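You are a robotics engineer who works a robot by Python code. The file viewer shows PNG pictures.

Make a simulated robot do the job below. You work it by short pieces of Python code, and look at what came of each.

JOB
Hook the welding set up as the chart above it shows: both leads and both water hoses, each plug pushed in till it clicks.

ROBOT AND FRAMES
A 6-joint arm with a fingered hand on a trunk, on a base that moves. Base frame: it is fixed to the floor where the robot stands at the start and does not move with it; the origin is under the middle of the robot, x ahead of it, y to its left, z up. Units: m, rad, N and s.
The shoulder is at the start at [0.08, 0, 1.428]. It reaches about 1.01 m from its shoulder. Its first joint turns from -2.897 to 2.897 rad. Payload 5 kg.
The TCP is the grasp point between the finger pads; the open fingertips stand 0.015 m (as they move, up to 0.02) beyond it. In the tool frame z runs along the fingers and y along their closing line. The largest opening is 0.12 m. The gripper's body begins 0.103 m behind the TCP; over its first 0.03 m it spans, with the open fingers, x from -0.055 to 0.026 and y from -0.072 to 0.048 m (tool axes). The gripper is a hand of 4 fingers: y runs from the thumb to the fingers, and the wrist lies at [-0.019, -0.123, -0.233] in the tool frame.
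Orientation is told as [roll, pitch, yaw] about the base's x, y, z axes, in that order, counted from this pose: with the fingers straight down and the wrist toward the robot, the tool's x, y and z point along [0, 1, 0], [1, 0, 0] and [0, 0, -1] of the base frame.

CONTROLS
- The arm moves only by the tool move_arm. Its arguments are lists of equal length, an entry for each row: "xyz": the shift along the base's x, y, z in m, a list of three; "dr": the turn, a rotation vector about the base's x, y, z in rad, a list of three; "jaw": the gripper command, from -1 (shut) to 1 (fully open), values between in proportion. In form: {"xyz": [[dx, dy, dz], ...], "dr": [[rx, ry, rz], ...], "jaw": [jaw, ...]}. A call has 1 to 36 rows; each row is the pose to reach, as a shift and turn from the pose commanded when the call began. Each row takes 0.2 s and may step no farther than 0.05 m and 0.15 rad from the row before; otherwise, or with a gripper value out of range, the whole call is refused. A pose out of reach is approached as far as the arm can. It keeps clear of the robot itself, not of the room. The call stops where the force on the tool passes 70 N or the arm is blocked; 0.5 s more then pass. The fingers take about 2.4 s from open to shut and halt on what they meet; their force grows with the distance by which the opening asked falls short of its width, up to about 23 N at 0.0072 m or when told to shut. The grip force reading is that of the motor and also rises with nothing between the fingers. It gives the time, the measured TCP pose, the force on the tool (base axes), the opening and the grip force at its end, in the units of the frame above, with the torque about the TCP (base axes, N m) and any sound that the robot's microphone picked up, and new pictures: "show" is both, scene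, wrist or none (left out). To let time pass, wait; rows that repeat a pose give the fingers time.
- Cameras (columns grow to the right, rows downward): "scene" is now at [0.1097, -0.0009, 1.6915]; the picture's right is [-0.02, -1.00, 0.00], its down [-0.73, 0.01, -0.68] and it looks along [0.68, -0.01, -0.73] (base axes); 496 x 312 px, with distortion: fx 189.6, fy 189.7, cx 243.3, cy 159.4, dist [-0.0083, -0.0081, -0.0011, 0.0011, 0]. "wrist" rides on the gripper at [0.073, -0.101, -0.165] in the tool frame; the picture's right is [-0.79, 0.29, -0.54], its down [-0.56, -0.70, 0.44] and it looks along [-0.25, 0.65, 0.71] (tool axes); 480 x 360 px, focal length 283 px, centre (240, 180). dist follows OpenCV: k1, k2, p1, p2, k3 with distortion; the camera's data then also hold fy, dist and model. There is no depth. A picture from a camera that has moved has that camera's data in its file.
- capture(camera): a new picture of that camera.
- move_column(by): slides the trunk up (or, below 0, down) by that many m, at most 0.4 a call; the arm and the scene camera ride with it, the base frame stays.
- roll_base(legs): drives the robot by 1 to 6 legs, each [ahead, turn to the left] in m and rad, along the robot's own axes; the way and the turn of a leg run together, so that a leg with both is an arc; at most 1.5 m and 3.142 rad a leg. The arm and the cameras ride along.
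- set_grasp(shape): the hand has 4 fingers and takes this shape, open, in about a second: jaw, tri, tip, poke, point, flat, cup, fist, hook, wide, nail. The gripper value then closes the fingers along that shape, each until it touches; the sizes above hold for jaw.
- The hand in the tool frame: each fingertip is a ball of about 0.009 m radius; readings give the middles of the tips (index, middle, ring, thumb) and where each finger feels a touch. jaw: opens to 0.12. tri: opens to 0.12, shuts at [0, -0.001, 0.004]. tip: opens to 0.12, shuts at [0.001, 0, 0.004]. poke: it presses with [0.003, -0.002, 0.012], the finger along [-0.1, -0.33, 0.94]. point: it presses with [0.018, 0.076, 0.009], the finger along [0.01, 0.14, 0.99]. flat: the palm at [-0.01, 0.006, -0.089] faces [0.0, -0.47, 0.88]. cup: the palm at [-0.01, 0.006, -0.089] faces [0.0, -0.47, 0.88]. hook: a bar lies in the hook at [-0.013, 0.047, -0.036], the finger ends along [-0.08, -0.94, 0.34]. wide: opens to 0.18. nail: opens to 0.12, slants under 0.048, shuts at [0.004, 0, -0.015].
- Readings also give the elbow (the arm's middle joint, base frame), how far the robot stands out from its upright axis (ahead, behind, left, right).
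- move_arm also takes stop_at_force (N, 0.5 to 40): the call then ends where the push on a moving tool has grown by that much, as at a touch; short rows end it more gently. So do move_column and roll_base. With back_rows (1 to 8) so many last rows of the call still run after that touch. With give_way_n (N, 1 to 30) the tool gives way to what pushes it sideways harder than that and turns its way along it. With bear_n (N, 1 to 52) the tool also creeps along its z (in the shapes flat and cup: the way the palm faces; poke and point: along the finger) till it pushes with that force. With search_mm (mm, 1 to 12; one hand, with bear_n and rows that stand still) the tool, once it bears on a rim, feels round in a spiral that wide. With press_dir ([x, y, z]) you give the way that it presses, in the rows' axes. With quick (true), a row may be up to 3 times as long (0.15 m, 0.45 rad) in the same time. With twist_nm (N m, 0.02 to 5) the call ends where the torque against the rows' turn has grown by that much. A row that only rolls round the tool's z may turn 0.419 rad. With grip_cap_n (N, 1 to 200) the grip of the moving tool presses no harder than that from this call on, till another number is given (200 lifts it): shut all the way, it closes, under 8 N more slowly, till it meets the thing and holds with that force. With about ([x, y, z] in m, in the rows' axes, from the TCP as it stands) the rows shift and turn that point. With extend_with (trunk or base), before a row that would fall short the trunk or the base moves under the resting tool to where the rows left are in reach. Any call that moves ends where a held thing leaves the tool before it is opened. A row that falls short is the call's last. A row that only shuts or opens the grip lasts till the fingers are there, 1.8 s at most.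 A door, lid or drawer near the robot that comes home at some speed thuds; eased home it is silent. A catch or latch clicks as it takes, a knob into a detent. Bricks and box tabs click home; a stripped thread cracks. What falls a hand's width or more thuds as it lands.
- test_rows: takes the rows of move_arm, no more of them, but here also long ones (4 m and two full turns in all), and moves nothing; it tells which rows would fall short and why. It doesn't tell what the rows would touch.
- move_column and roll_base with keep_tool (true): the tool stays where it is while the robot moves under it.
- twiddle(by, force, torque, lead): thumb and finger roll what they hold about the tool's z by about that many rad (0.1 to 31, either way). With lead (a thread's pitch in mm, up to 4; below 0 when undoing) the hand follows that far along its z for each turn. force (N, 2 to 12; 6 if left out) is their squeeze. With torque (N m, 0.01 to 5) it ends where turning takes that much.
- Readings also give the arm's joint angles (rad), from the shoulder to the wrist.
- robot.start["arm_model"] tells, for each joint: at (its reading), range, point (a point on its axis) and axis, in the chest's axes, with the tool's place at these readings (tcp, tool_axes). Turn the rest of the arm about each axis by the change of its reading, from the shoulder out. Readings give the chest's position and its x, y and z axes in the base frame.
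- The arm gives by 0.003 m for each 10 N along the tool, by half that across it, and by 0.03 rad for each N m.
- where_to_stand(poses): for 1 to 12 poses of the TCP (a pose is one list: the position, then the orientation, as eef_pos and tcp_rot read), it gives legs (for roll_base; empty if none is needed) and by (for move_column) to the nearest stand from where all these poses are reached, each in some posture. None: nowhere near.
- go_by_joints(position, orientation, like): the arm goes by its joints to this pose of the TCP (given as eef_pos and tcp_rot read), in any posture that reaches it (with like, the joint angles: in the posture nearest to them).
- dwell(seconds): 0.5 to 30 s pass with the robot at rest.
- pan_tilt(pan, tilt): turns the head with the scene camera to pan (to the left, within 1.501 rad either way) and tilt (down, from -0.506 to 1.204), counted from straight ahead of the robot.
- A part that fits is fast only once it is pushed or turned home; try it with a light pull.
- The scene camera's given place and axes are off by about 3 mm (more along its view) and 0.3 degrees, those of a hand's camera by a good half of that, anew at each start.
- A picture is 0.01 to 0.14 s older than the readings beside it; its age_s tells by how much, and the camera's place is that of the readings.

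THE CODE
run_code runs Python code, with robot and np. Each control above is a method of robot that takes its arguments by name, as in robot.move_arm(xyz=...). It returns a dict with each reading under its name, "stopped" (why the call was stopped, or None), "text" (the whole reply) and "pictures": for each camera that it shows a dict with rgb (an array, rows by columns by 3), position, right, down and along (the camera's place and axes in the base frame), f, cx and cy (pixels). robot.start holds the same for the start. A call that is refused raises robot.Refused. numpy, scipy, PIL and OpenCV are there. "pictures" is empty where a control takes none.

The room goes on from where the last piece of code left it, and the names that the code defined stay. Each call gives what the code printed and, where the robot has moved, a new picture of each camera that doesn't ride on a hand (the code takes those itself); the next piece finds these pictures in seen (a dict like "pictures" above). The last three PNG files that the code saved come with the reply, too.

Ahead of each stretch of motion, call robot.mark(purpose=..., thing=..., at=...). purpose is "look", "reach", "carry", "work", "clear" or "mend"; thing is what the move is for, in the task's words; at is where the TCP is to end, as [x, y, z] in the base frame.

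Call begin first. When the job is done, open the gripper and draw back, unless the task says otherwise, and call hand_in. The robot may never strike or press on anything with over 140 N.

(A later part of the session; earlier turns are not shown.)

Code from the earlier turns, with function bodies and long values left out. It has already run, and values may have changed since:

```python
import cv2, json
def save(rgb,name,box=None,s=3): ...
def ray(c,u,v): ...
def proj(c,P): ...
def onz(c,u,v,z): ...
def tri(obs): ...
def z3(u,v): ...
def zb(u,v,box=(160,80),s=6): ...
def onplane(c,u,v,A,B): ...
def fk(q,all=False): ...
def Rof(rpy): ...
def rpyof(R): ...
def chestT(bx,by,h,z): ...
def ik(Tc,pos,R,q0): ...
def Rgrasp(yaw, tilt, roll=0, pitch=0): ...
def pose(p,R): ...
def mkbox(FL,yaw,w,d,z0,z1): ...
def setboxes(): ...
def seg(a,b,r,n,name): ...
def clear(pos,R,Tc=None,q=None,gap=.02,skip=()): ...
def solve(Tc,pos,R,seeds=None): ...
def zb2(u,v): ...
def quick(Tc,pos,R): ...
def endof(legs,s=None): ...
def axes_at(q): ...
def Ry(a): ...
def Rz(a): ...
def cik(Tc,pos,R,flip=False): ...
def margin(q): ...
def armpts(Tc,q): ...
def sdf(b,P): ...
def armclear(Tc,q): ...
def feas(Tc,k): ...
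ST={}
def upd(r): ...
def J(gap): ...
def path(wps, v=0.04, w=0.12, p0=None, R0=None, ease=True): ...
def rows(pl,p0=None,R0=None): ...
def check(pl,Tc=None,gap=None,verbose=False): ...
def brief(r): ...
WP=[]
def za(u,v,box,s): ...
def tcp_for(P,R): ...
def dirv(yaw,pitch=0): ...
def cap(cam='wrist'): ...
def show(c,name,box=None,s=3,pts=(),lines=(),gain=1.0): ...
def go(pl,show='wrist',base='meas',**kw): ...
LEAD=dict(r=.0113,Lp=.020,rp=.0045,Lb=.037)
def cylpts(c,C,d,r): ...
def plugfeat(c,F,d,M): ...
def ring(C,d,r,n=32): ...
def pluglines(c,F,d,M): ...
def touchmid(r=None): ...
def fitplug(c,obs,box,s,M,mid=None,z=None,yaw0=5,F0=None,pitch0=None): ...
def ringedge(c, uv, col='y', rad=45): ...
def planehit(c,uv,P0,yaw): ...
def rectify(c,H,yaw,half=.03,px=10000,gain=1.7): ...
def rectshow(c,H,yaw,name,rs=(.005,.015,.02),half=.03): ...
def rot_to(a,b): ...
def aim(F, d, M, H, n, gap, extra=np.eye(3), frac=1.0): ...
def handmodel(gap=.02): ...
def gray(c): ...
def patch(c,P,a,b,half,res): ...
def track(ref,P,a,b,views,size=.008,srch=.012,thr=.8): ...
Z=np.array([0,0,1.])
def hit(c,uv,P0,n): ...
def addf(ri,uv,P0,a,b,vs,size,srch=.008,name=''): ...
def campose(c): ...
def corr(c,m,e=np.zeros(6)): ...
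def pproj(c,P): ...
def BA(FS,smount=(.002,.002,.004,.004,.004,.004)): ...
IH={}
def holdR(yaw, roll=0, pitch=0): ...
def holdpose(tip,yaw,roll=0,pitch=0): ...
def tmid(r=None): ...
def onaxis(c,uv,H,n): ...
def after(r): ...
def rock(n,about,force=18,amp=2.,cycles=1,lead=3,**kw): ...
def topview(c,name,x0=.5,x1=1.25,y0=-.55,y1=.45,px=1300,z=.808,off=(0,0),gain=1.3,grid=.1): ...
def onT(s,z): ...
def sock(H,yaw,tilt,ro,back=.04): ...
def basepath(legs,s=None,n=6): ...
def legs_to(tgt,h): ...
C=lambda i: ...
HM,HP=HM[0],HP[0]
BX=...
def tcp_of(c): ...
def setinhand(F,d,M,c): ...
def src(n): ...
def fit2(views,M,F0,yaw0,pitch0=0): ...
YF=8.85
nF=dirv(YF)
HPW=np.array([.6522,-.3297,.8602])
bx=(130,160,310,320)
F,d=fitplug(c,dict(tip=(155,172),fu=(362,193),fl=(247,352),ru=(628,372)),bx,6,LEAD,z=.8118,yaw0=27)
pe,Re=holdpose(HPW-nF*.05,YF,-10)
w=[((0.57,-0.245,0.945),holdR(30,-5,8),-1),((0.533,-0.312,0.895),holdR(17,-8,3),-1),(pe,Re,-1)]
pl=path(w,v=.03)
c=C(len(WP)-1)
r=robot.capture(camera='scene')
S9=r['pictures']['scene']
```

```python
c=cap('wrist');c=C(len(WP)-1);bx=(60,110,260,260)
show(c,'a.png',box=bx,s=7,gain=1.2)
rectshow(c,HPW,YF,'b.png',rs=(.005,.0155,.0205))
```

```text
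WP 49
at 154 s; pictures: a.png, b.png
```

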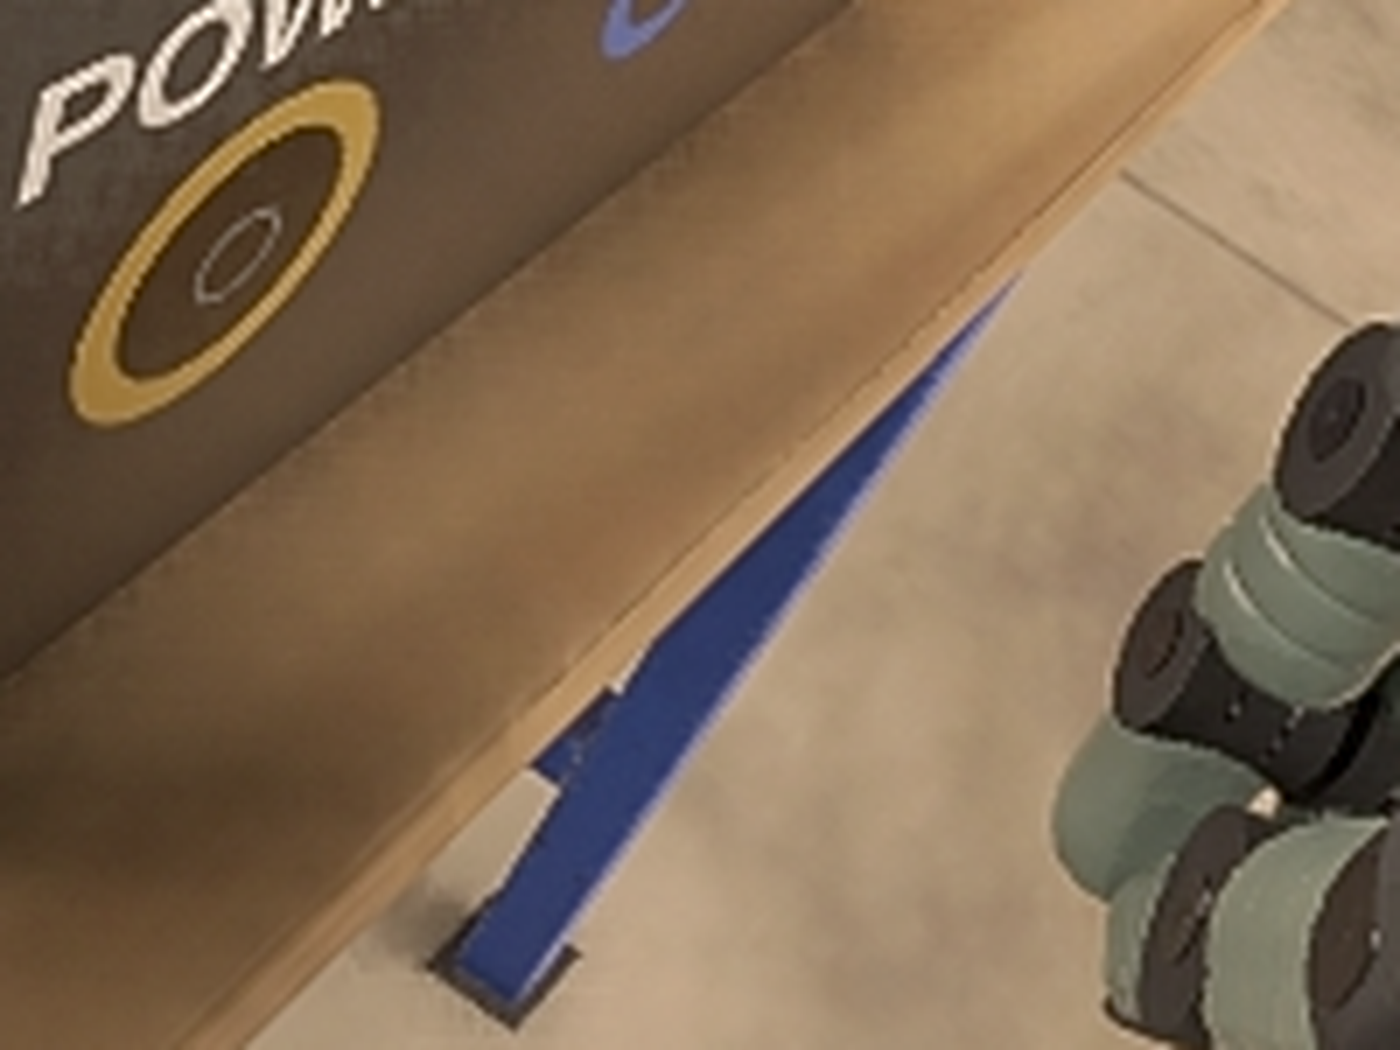

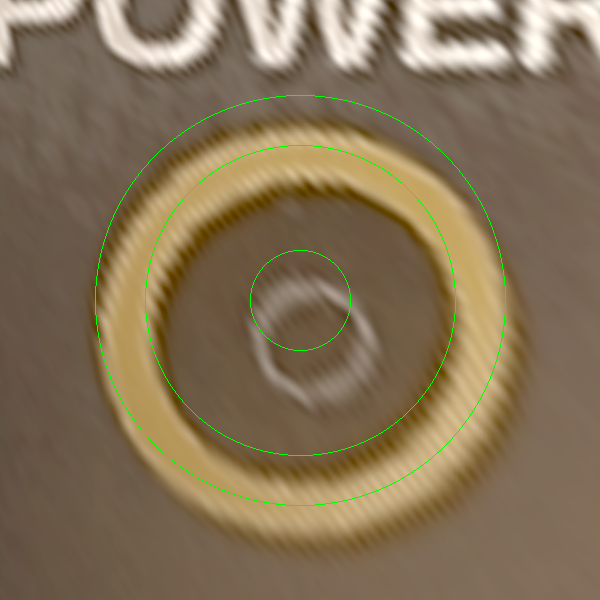

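```python
r=robot.capture(camera='scene'); S9=r['pictures']['scene'];print(r['text'])
show(S9,'s.png',s=3,gain=1.2)
show(S9,'b.png',box=(190,140,380,290),s=7,gain=1.2)
c=cap('wrist');show(C(len(WP)-1),'w.png',s=2.5,gain=1.3)
```

```text
taken
WP 50
at 159 s; pictures: s.png, b.png, w.png
```

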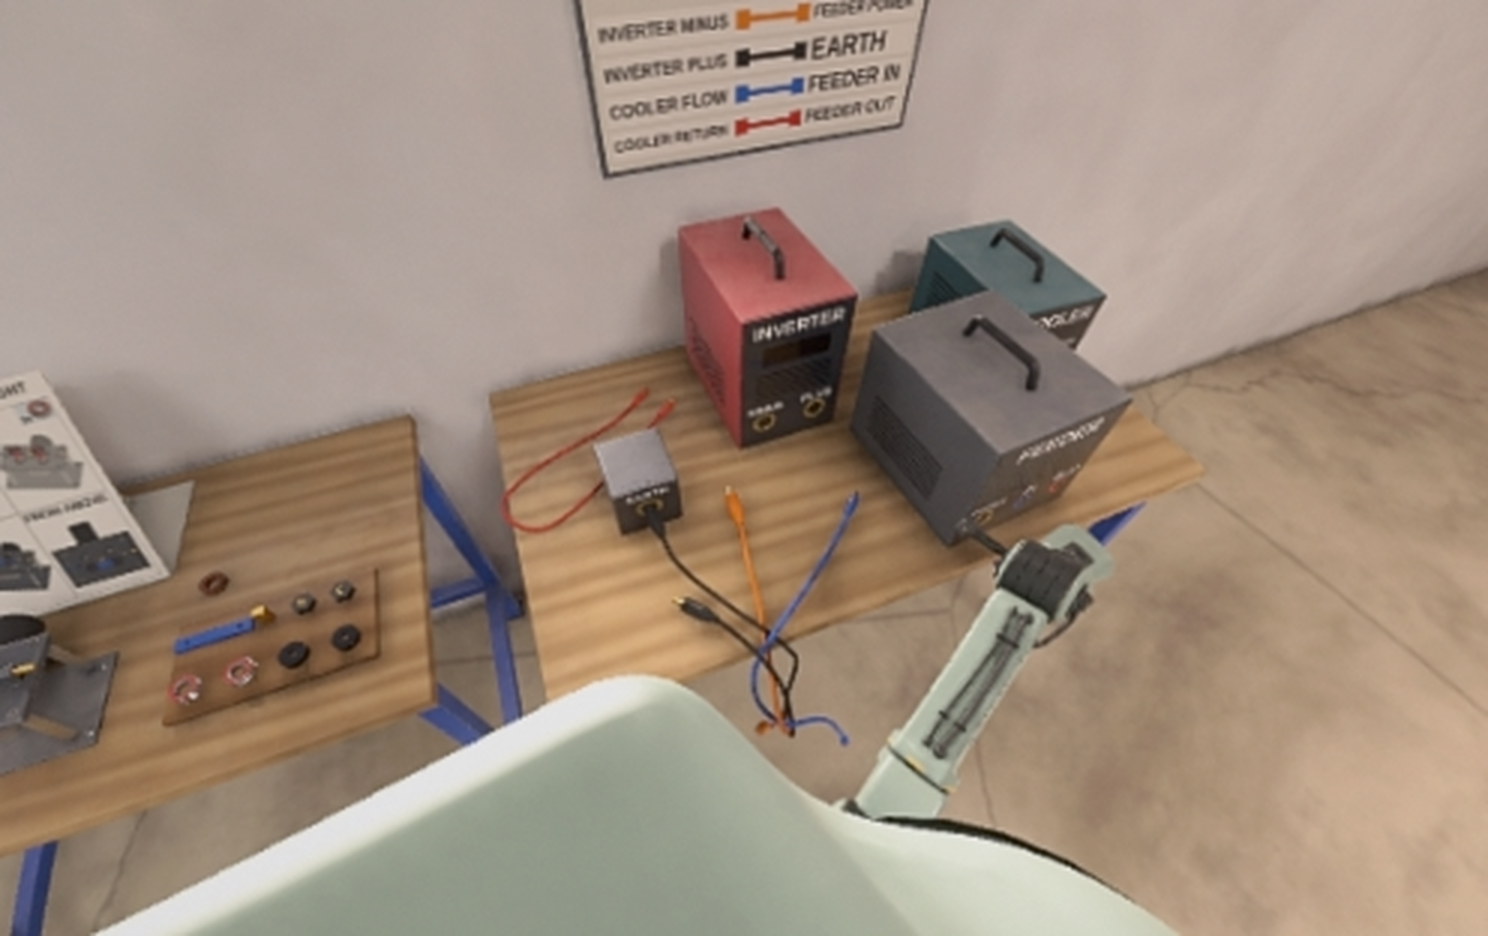

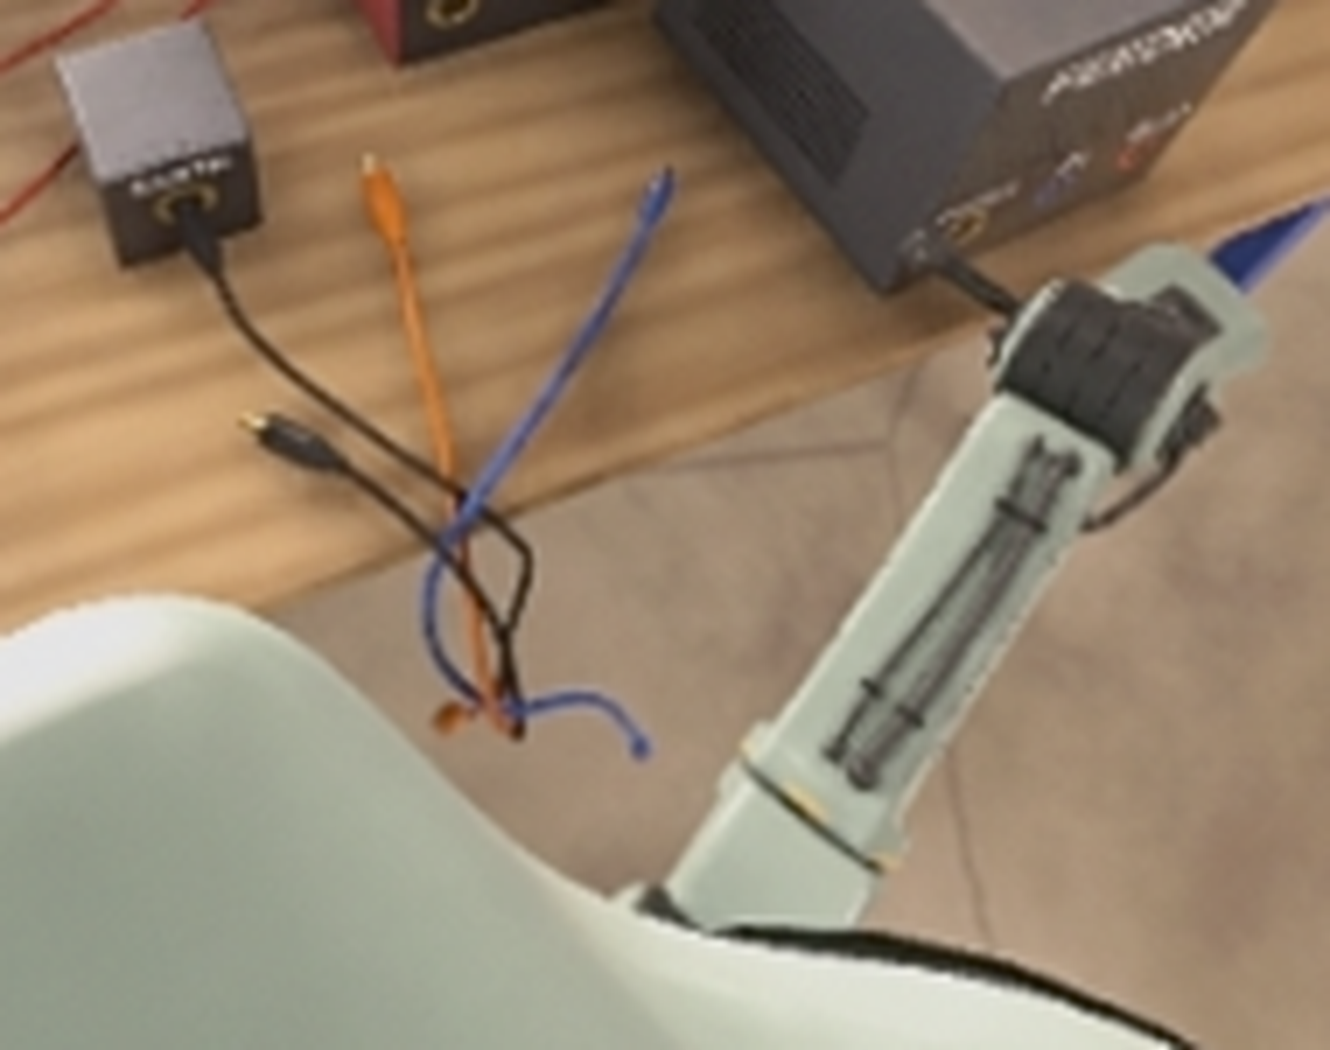

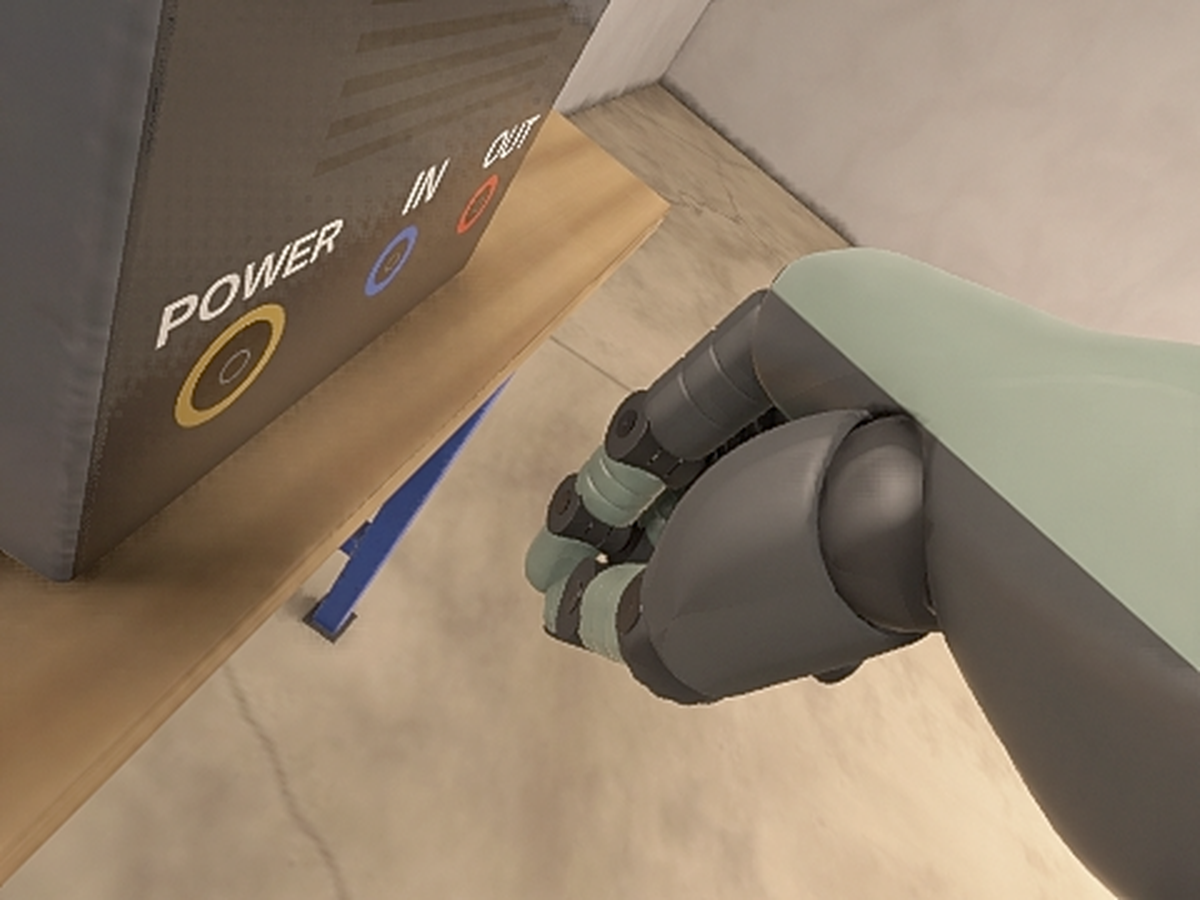

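```python
r=robot.capture(camera='scene'); S10=r['pictures']['scene']
show(S10,'b.png',box=(215,155,305,260),s=10,gain=1.2)
topview(S10,'t.png',x0=0.42,x1=1.02,y0=-0.45,y1=0.3,px=1400)
print(np.abs(S10['rgb'][155:260,215:305].astype(int)-S9['rgb'][155:260,215:305]).mean())
```

```text
2.141622574955908
at 162 s; pictures: b.png, t.png
```

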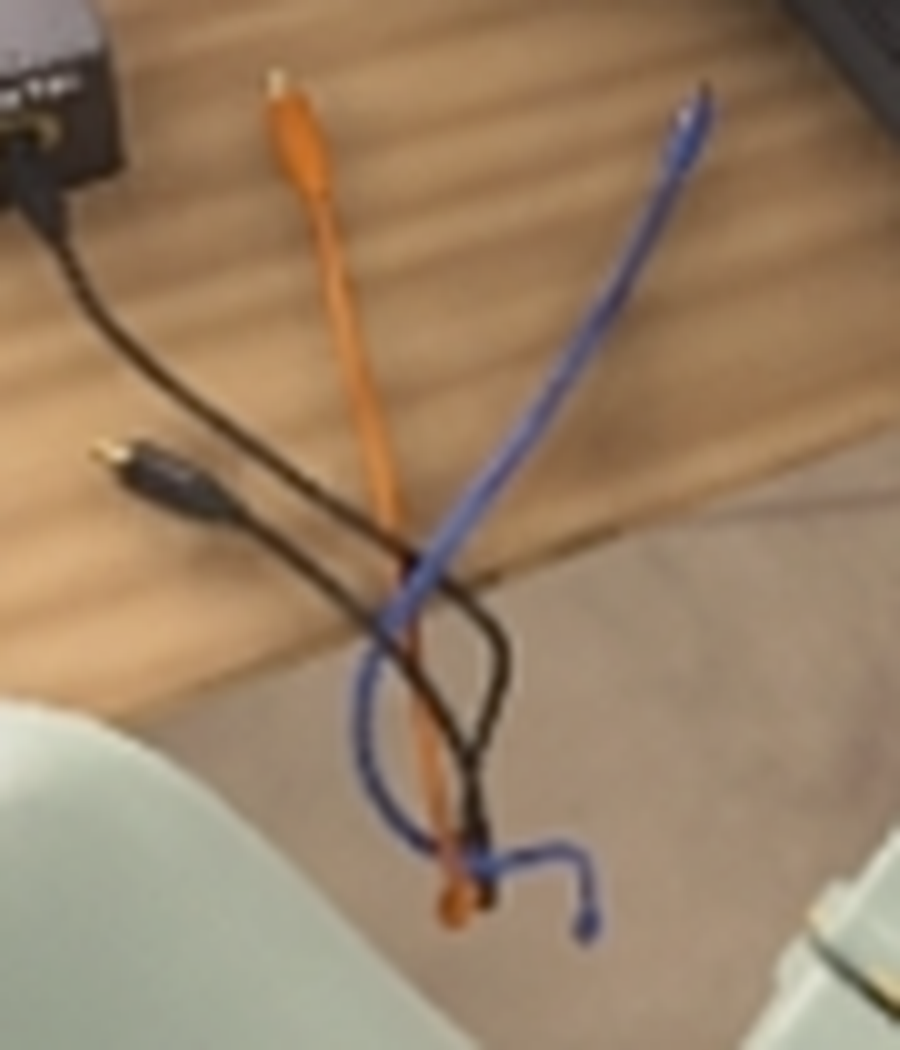

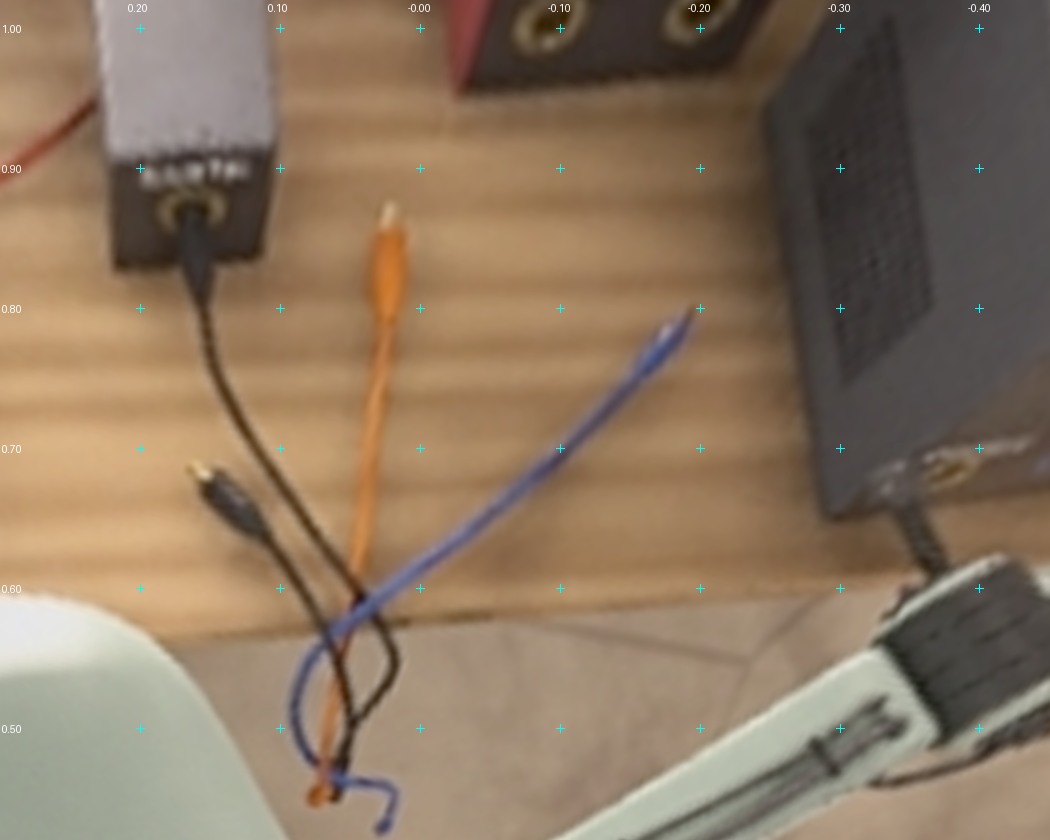

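```python
robot.mark(purpose='reach',thing='orange lead plug on the table',at=[0.812,0.023,0.817])
ST['jaw']=-1.
pl=path([((0.555,-0.26,0.90),Rgrasp(8,5,-8),J(.015)),((0.69,-0.06,0.915),Rgrasp(0,5,-4),J(.036)),((0.795,0.02,0.885),Rgrasp(-2,4,-3),J(.036))],v=.042,w=.13);check(pl)
r=go(pl)
c=C(len(WP)-1);show(c,'w.png',s=2.5,gain=1.3);bx=(105,195,235,315);show(c,'a.png',box=bx,s=8,gain=1.2)
```

```text
rows 13 joint margin 0.13 at 9 clear (0.038, 'thumb', 'earth') at 12 max dq 0.13 end q [-1.32  0.47  0.    1.52 -0.73 -1.85  1.35]
{'stopped': None, 'time': 165.6, 'eef_pos': [0.7959, 0.0208, 0.8852], 'force': [0.4, 0.7, 0.2], 'torque': [-0.02, -0.01, 0.0], 'finger_gap': 0.0358, 'grasp_force': 0.1, "joints allow a turn about the tool's z of": [0.349, -3.142]}
tips [0.0111, 0.027, 0.0048] [-0.0003, -0.028, 0.003] q [-1.325, 0.475, 0.0, 1.52, -0.737, -1.845, 1.344]
err [0.0009 0.0008 0.0002] [-0.2661 -0.0018  0.1555]
WP 51
at 166 s; pictures: scene, w.png, a.png
```

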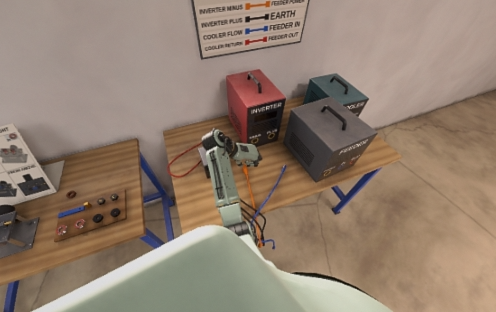

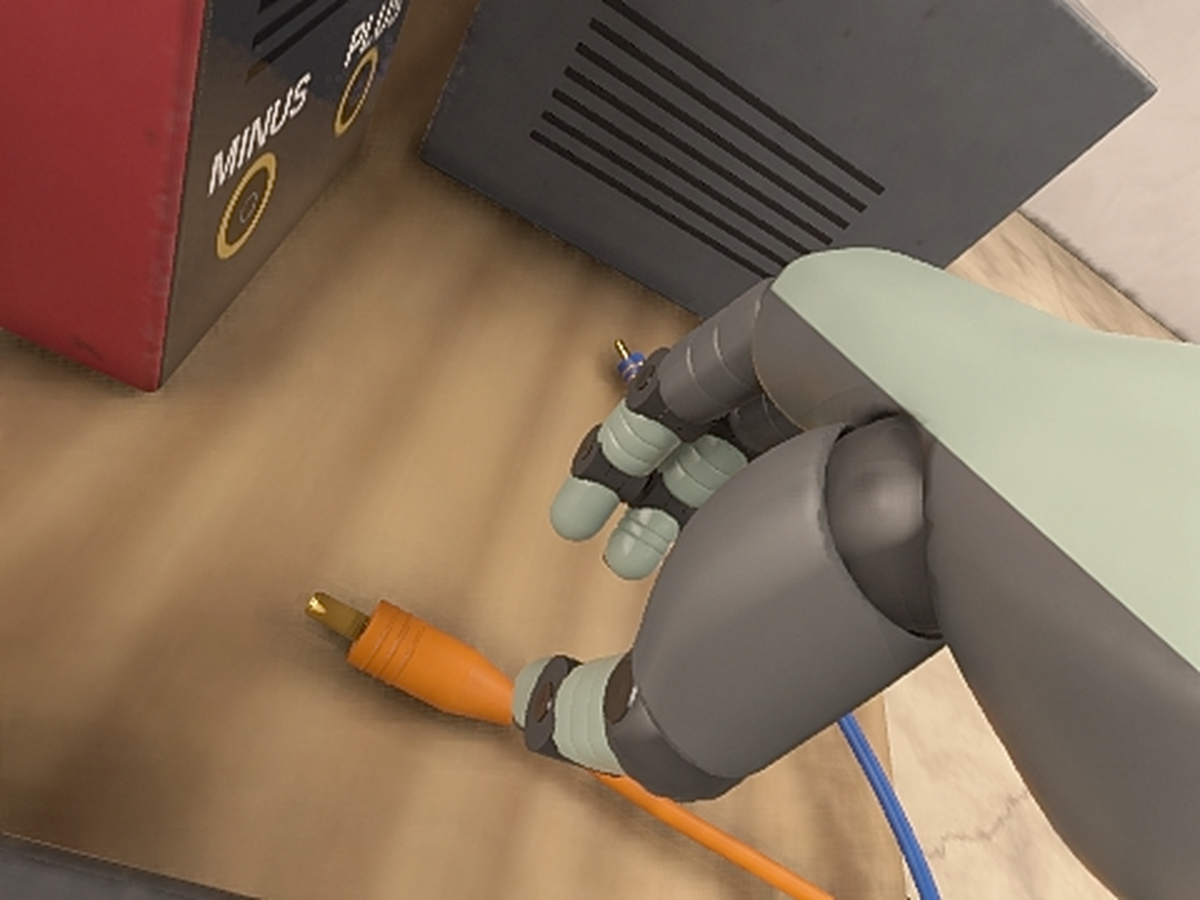

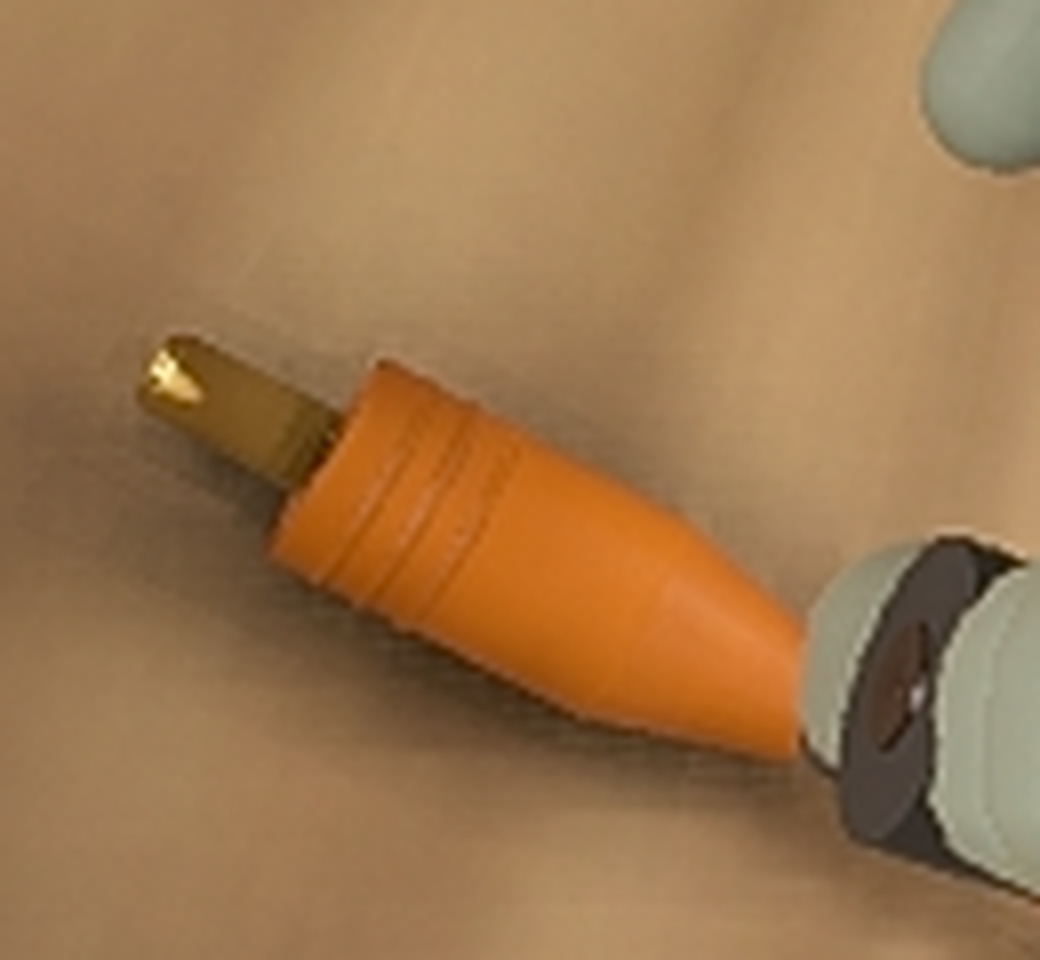

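```python
Fo,do=fitplug(c,dict(tip=(147,358),fu=(384,358),fl=(268,555),ru=(684,518),rl=(580,715)),bx,8,LEAD,z=.812,yaw0=0)
def ringfit(c,H,yaw,r=.018,col='y'):
    # centre of the coloured ring in the rectified face picture -> pixel of the hole
    im=rectify(c,H,yaw,.03,px=5000,gain=1.).astype(float);R_,G_,B_=im[...,0],im[...,1],im[...,2]
    s={'y':(R_+G_)/2-B_,'b':B_-(R_+G_)/2,'r':R_-(G_+B_)/2}[col]
    from scipy.ndimage import map_coordinates
    t=np.linspace(0,2*np.pi,72,endpoint=False);n=im.shape[0]
    def f(x):
        o=0
        for dr,wt in((0,1),(-.0012,.7),(.0012,.7),(-.0045,-1.2),(.0045,-1.2)):
            rr=(r*x[2]+dr)*5000;o+=wt*map_coordinates(s,[n/2-.5-x[1]*5000+rr*np.sin(t),n/2-.5+x[0]*5000+rr*np.cos(t)],order=1,mode='nearest').mean()
        return -o
    g=np.arange(-.008,.0081,.001);x0=min(((f([a,b_,1]),a,b_) for a in g for b_ in g))
    from scipy.optimize import minimize
    x=minimize(f,[x0[1],x0[2],1],method='Nelder-Mead',options=dict(initial_simplex=[[x0[1],x0[2],1],[x0[1]+.001,x0[2],1],[x0[1],x0[2]+.001,1],[x0[1],x0[2],1.03]],xatol=1e-5,fatol=1e-3)).x
    P=H+x[0]*np.cross(dirv(yaw),Z)+x[1]*Z
    return proj(c,P),P,x[2]
def hole(H,yaw,idx,r=.018,col='y'):
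    o=[]
    for i in idx:
        uv,P,k=ringfit(C(i),H,yaw,r,col);o.append((C(i),*uv));print(' ',i,P,'scale %.3f'%k)
    P,e=tri(o);print(P,e);return P
HM2=hole(HM,5.3,[44,51]);HP2=hole(HP,5.3,[44,47,51]);HPW2=hole(HPW,YF,[34,43,48,49,50])
```

```text
F [0.8421 0.0263 0.8121] yaw -1.4 pitch -0.1 sd [0.0002 0.0003 0.0005 0.6076 0.9418] res [ 1.   1.   0.  -0.5 -0.8 -0.2  0.1 -0.1 -0.3 -0.1  0.2 -0.1]
  44 [ 0.9532 -0.0723  0.8537] scale 0.993
  51 [ 0.9537 -0.0783  0.8507] scale 1.004
[ 0.9484 -0.0669  0.8613] [0.0002, 0.0002]
  44 [ 0.9629 -0.1733  0.8539] scale 0.983
  47 [ 0.9627 -0.1706  0.8547] scale 1.001
  51 [ 0.9637 -0.182   0.8502] scale 1.001
[ 0.9603 -0.1701  0.857 ] [0.0008, 0.0004, 0.0007]
  34 [ 0.6521 -0.3294  0.8605] scale 0.958
  43 [ 0.6523 -0.3301  0.8615] scale 0.965
  48 [ 0.6523 -0.33    0.8572] scale 0.984
  49 [ 0.6523 -0.3301  0.8569] scale 0.981
  50 [ 0.6523 -0.3301  0.8571] scale 0.982
[ 0.6523 -0.3295  0.8579] [0.0005, 0.0011, 0.0004, 0.0005, 0.0005]
at 166 s; pictures: none, as the robot has not moved
```

```python
HM=np.array([.951,-.0698,.8572]);HP=np.array([.9603,-.170,.857]);HPW=np.array([.6523,-.3296,.858]);HI=np.array([.665,-.412,.858]);HO=np.array([.6765,-.4865,.8585])
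BX['inv']=((0.9465,-0.020),5.3,.2,.3,.29);BOX=setboxes()
def pick(F,d,back,z,gap,tilt=5,roll=-4.5,pre=.03,lat=.001):
    yo=np.degrees(np.arctan2(d[1],d[0]));R=Rgrasp(yo,tilt,roll);pg=F-d*back-R@np.array([0.001,lat,.004]);pg[2]=z
    pl=path([(pg+Z*pre,R,J(gap)),(pg,R,J(gap))],v=.025);check(pl)
    return pl,pg,R
pl,pg,R=pick(Fo,do,.041,.816,.036)
r=go(pl+[(pg,R,J(.033))]+[(pg,R,-1.)]*4)
c=C(len(WP)-1);bx=(130,160,310,320);show(c,'w.png',box=bx,s=6,gain=1.2);print(ST['r']['fingertips'])
```

```text
rows 5 joint margin 0.18 at 0 clear (0.025, 'thumb', 'earth') at 2 max dq 0.04 end q [-1.35  0.43  0.    1.37 -0.73 -1.69  1.49]
{'stopped': None, 'time': 168.6, 'eef_pos': [0.7982, 0.0263, 0.8173], 'force': [-1.4, -0.6, 1.9], 'mean force': [-0.36, -0.21, 0.83], 'torque': [-0.02, 0.02, 0.0], 'finger_gap': 0.0214, 'grasp_force': 23.2, 'touch': [[0.0114, 0.0139, 0.0064], [-0.0103, 0.0109, 0.0049], None, [0.002, -0.0082, 0.0045]], "joints allow a turn about the tool's z of": [1.396, -4.014]}
tips [0.0103, 0.0193, 0.0037] [0.0003, -0.0143, 0.0008] q [-1.344, 0.431, 0.0, 1.379, -0.726, -1.693, 1.489]
err [-0.0016 -0.0023  0.0013] [ 0.3658 -0.3375 -0.2384]
WP 52
[[0.0103, 0.0193, 0.0037], [-0.0104, 0.0166, 0.0033], [-0.0328, -0.0062, -0.078], [0.0003, -0.0143, 0.0008]]
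at 169 s; pictures: scene, w.png
```

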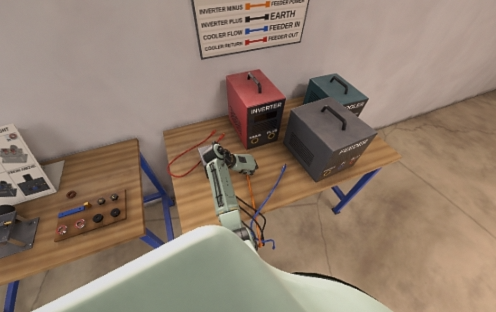

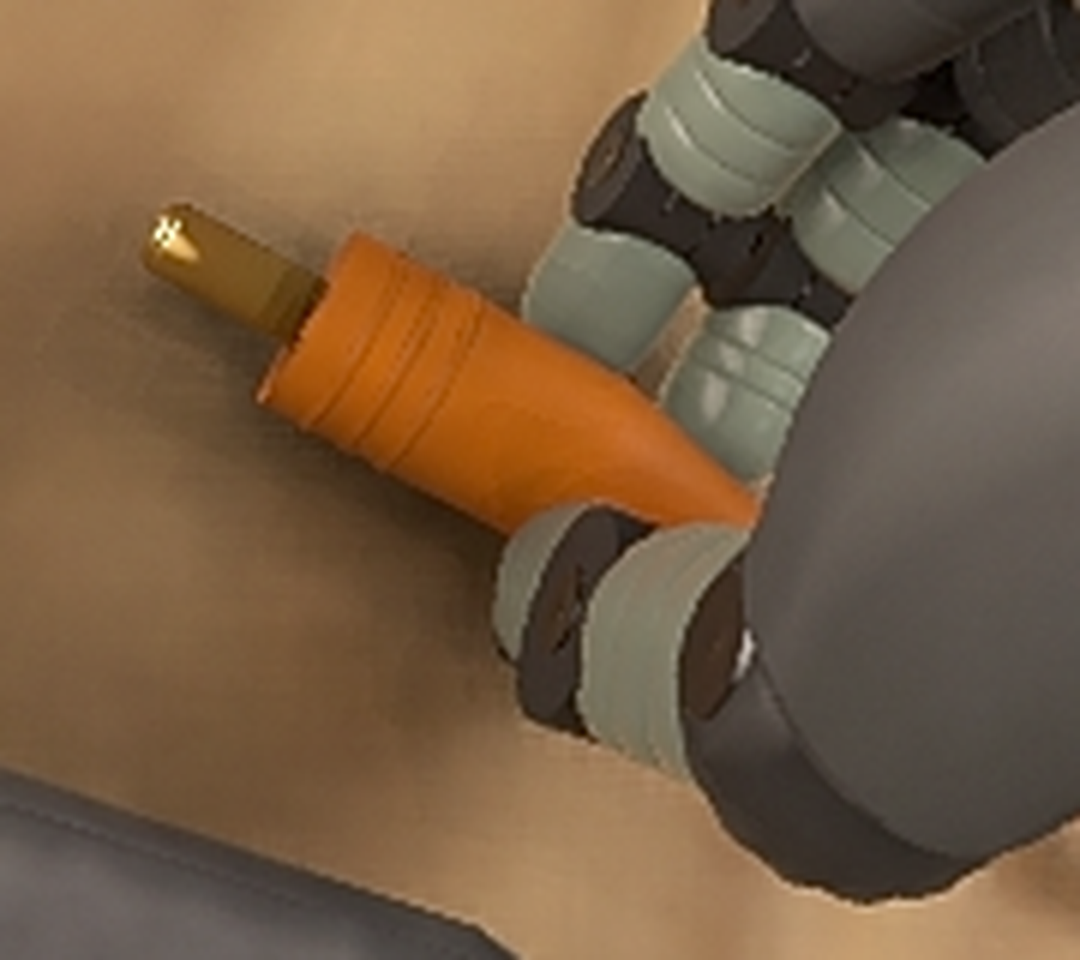

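```python
F,d=fitplug(c,dict(tip=(148,225),fu=(356,233),fl=(258,400),ru=(630,378)),bx,6,LEAD,z=.812,yaw0=0)
setinhand(F,d,LEAD,c)
YI=5.3;nI=dirv(YI)
robot.mark(purpose='carry',thing='orange lead plug to INVERTER MINUS',at=[0.905,-0.074,0.864])
pe,Re=holdpose(HM-nI*.02,YI,-8)
pl=path([((0.815,-0.005,0.85),holdR(-6,-5,3),-1),((0.845,-0.06,0.864),holdR(-2,-7,2),-1),(pe,Re,-1)],v=.025);check(pl)
p,R=holdpose(HM+nI*.028,YI,-8);print(clear(p,R,ST['Tc'],cik(ST['Tc'],p,R),gap=.028))
r=go(pl)
c=C(len(WP)-1);bx=(90,130,270,270);show(c,'w.png',box=bx,s=7,gain=1.2);print(ST['r']['fingertips'])
```

```text
F [0.8435 0.0269 0.8123] yaw -0.7 pitch -0.6 sd [0.0002 0.0004 0.0005 0.7945 0.915 ] res [ 1.2  1.2  0.3 -1.6 -0.3  0.3 -1.5  0.2  0.5 -0.6]
in hand F [ 0.0442 -0.0009  0.0089] d [ 0.995  -0.0142  0.0989] tilt 5.7 skew 0.8
rows 8 joint margin 0.29 at 1 clear (0.034, 'thumb', 'earth') at 0 max dq 0.08 end q [-1.19  0.6   0.    1.2  -0.73 -1.49  1.31]
[(0.016, 'index', 'inv'), (0.093, 'curl', 'table')]
{'stopped': None, 'time': 170.6, 'eef_pos': [0.8678, -0.0758, 0.8582], 'force': [-3.4, 1.0, -1.1], 'torque': [0.0, 0.0, -0.11], 'finger_gap': 0.0206, 'grasp_force': 22.6, 'touch': [[0.0104, 0.0134, 0.0059], [-0.0098, 0.0087, 0.005], None, [0.0018, -0.0089, 0.0038]], "joints allow a turn about the tool's z of": [0.698, -2.793]}
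tips [0.0112, 0.0195, 0.0036] [0.0006, -0.0151, 0.0023] q [-1.189, 0.607, 0.0, 1.176, -0.737, -1.489, 1.307]
err [ 0.0014  0.0015 -0.0034] [-0.1124  0.6179  0.1224]
WP 53
[[0.0112, 0.0195, 0.0036], [-0.011, 0.0148, 0.0029], [-0.0323, -0.0051, -0.0785], [0.0006, -0.0151, 0.0023]]
at 171 s; pictures: scene, w.png
```

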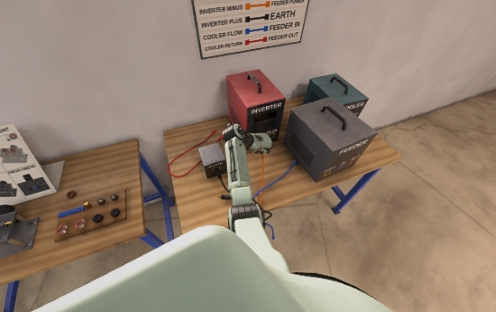

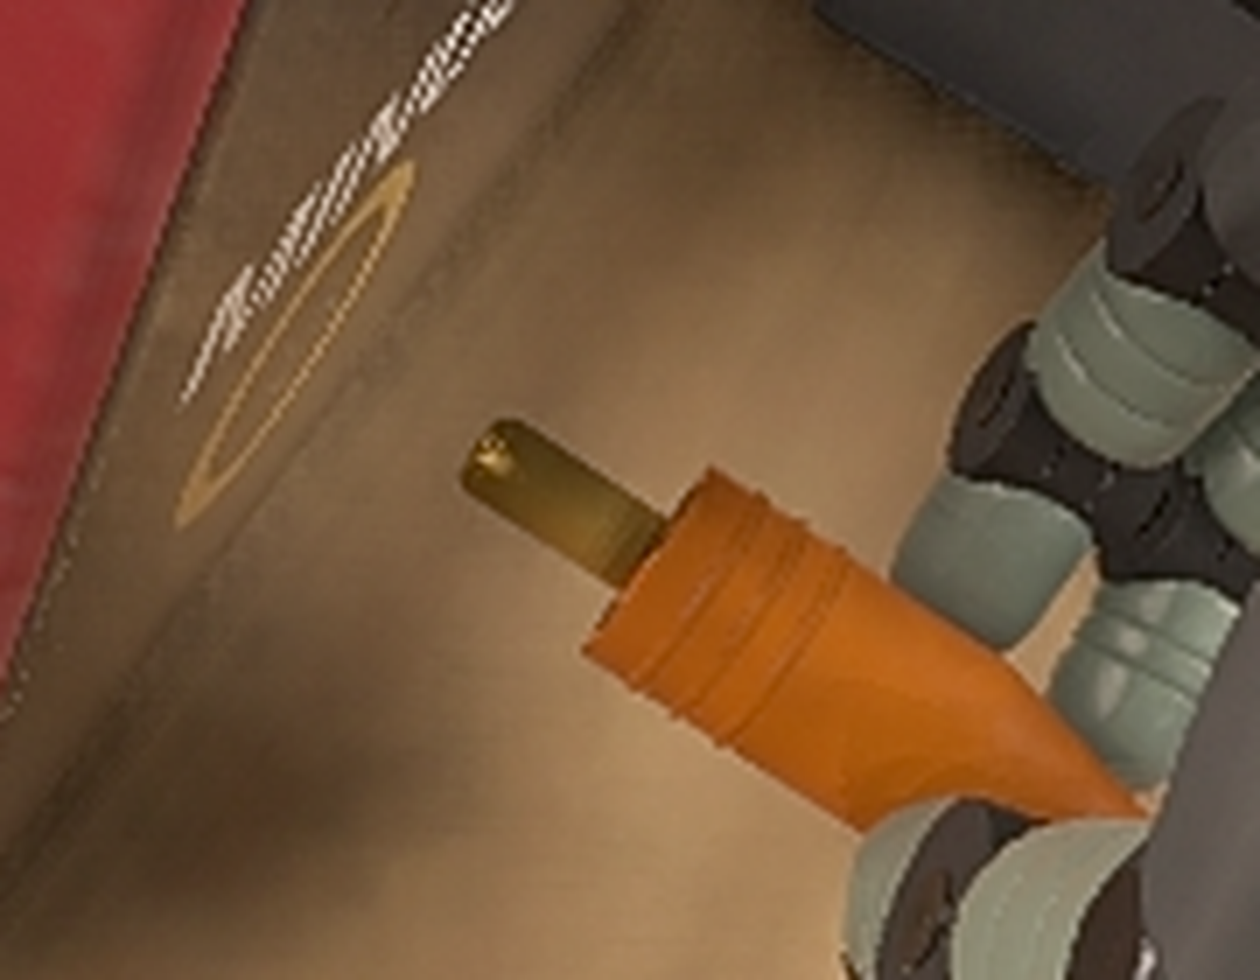

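```python
def track(c0,c1,obs,box,s,h=7,m=10):
    out={}
    for k,v in obs.items():
        u,w=za(*v,box,s)
        T=cv2.getRectSubPix(c0['rgb'].astype(np.float32),(2*h+1,2*h+1),(float(u),float(w)));I=cv2.getRectSubPix(c1['rgb'].astype(np.float32),(2*(h+m)+1,2*(h+m)+1),(float(u),float(w)))
        T=cv2.resize(T,None,fx=4,fy=4,interpolation=cv2.INTER_CUBIC);I=cv2.resize(I,None,fx=4,fy=4,interpolation=cv2.INTER_CUBIC)
        M_=cv2.matchTemplate(I,T,cv2.TM_CCOEFF_NORMED);_,q,_,l=cv2.minMaxLoc(M_);sh=np.array(l)/4-m
        out[k]=(v[0]+sh[0]*s,v[1]+sh[1]*s);print(k,sh,round(q,2),end='; ')
    print();return out
def refit(i0,obs,box,s,M,H,yaw,r=.018,col='y',pitch=(0,3)):
    cap('wrist');c=C(len(WP)-1)
    ob=track(C(i0),c,obs,box,s)
    p_,R_=tcp_of(c);mid=tmid()+(tcp_of(WP[-1])[0]-ST['p'])
    F,d=fitplug(c,ob,box,s,M,mid=mid,yaw0=yaw,pitch0=pitch)
    return c,F,d
def offs(F,d,M,H,yaw):
    v=F+d*M['Lp']-H;n=dirv(yaw);return np.array([v@n,v@np.cross(Z,n),v[2]])
obs=dict(tip=(474,437),fu=(712,467),fl=(583,651),ru=(1005,655))
c,F,d=refit(53,obs,bx,7,LEAD,HM,YI)
uv=np.array(za(296,341,bx,7));o,dr=ray(c,*uv);Hh=o+dr*((HM-o)@dr);print('hole on ray',Hh,Hh-HM)
print('tip rel. hole (along,left,up)',offs(F,d,LEAD,Hh,YI))
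show(c,'a.png',box=bx,s=7,gain=1.2,lines=list(pluglines(c,F,d,LEAD))+[ring(Hh,nI,.0205),ring(Hh,nI,.005)])
ok=np.linalg.norm(Hh-HM)<.003 and np.linalg.norm(offs(F,d,LEAD,Hh,YI)[1:])<.009 and d@nI>.985
if ok:
    robot.mark(purpose='work',thing='push the orange plug into INVERTER MINUS',at=[0.91,-0.074,0.864])
    p1,R1=aim(F,d,LEAD,Hh,nI,.006,frac=.7);dp=p1-ST['p'];dR=R1@ST['R'].T
    p1=ST['cp']+dp;R1=dR@ST['cR']
    r=go([(p1-nI*.005,R1,-1),(p1,R1,-1)],base='cmd',show='none');pa=ST['p'].copy()
    r=go([(p1+nI*k*.004,R1,-1) for k in range(1,6)],base='cmd',stop_at_force=6)
    print('depth',(ST['p']-pa)@nI-.006)
    show(C(len(WP)-1),'w.png',box=bx,s=7,gain=1.2)
```

```text
WP 54
tip [0.5 0. ] 0.82; fu [0.25 0.  ] 0.98; fl [0.25 0.25] 0.98; ru [0.25 0.  ] 0.99; 
F [ 0.912  -0.0743  0.8557] yaw 1.3 pitch 0.8 sd [0.0002 0.0012 0.0014 1.6518 1.9907] res [-0.3  1.6 -0.3 -2.2 -0.5 -0.7  1.7  0.5 -0.  -1.1  1.9  0.3]
pinch behind front 0.0424
hole on ray [ 0.951  -0.0706  0.8579] [-0.     -0.0008  0.0007]
tip rel. hole (along,left,up) [-0.0192 -0.0015 -0.0019]
{'stopped': None, 'time': 174.8, 'eef_pos': [0.8812, -0.0775, 0.8634], 'force': [-5.1, 1.4, -1.0], 'torque': [0.01, -0.03, -0.12], 'finger_gap': 0.0198, 'grasp_force': 22.8, 'touch': [[0.0109, 0.0128, 0.0056], [-0.0095, 0.0092, 0.0051], None, [0.0014, -0.0083, 0.0048]], "joints allow a turn about the tool's z of": [0.698, -2.618]}
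tips [0.0112, 0.0195, 0.0036] [0.0006, -0.0151, 0.0023] q [-1.183, 0.627, 0.0, 1.15, -0.723, -1.449, 1.271]
err [ 0.0016  0.0002 -0.0008] [-0.0325  0.1605  0.1225]
{'stopped': "stopped in row 4: the force on the tool changed by as much as was asked; the commanded pose now lies on the row's line, as far along as the tool got", 'time': 176.2, 'eef_pos': [0.887, -0.0767, 0.8621], 'force': [-2.9, 1.3, -1.2], 'torque': [0.03, -0.02, -0.08], 'finger_gap': 0.0184, 'grasp_force': 22.6, 'touch': [[0.011, 0.013, 0.006], [-0.0099, 0.0096, 0.0047], None, [0.0006, -0.0092, 0.005]], "joints allow a turn about the tool's z of": [0.698, -2.618], 'stopped in row 4': "the force on the tool changed by as much as was asked; the commanded pose now lies on the row's line, as far along as the tool got"}
tips [0.0112, 0.0195, 0.0036] [-0.0006, -0.0152, 0.0018] q [-1.189, 0.653, 0.0, 1.101, -0.728, -1.442, 1.292]
err [-0.0126 -0.0008 -0.0021] [-0.1745  0.3711 -0.1961]
WP 55
depth -0.0001509002805721478
at 176 s; pictures: scene, a.png, w.png
```

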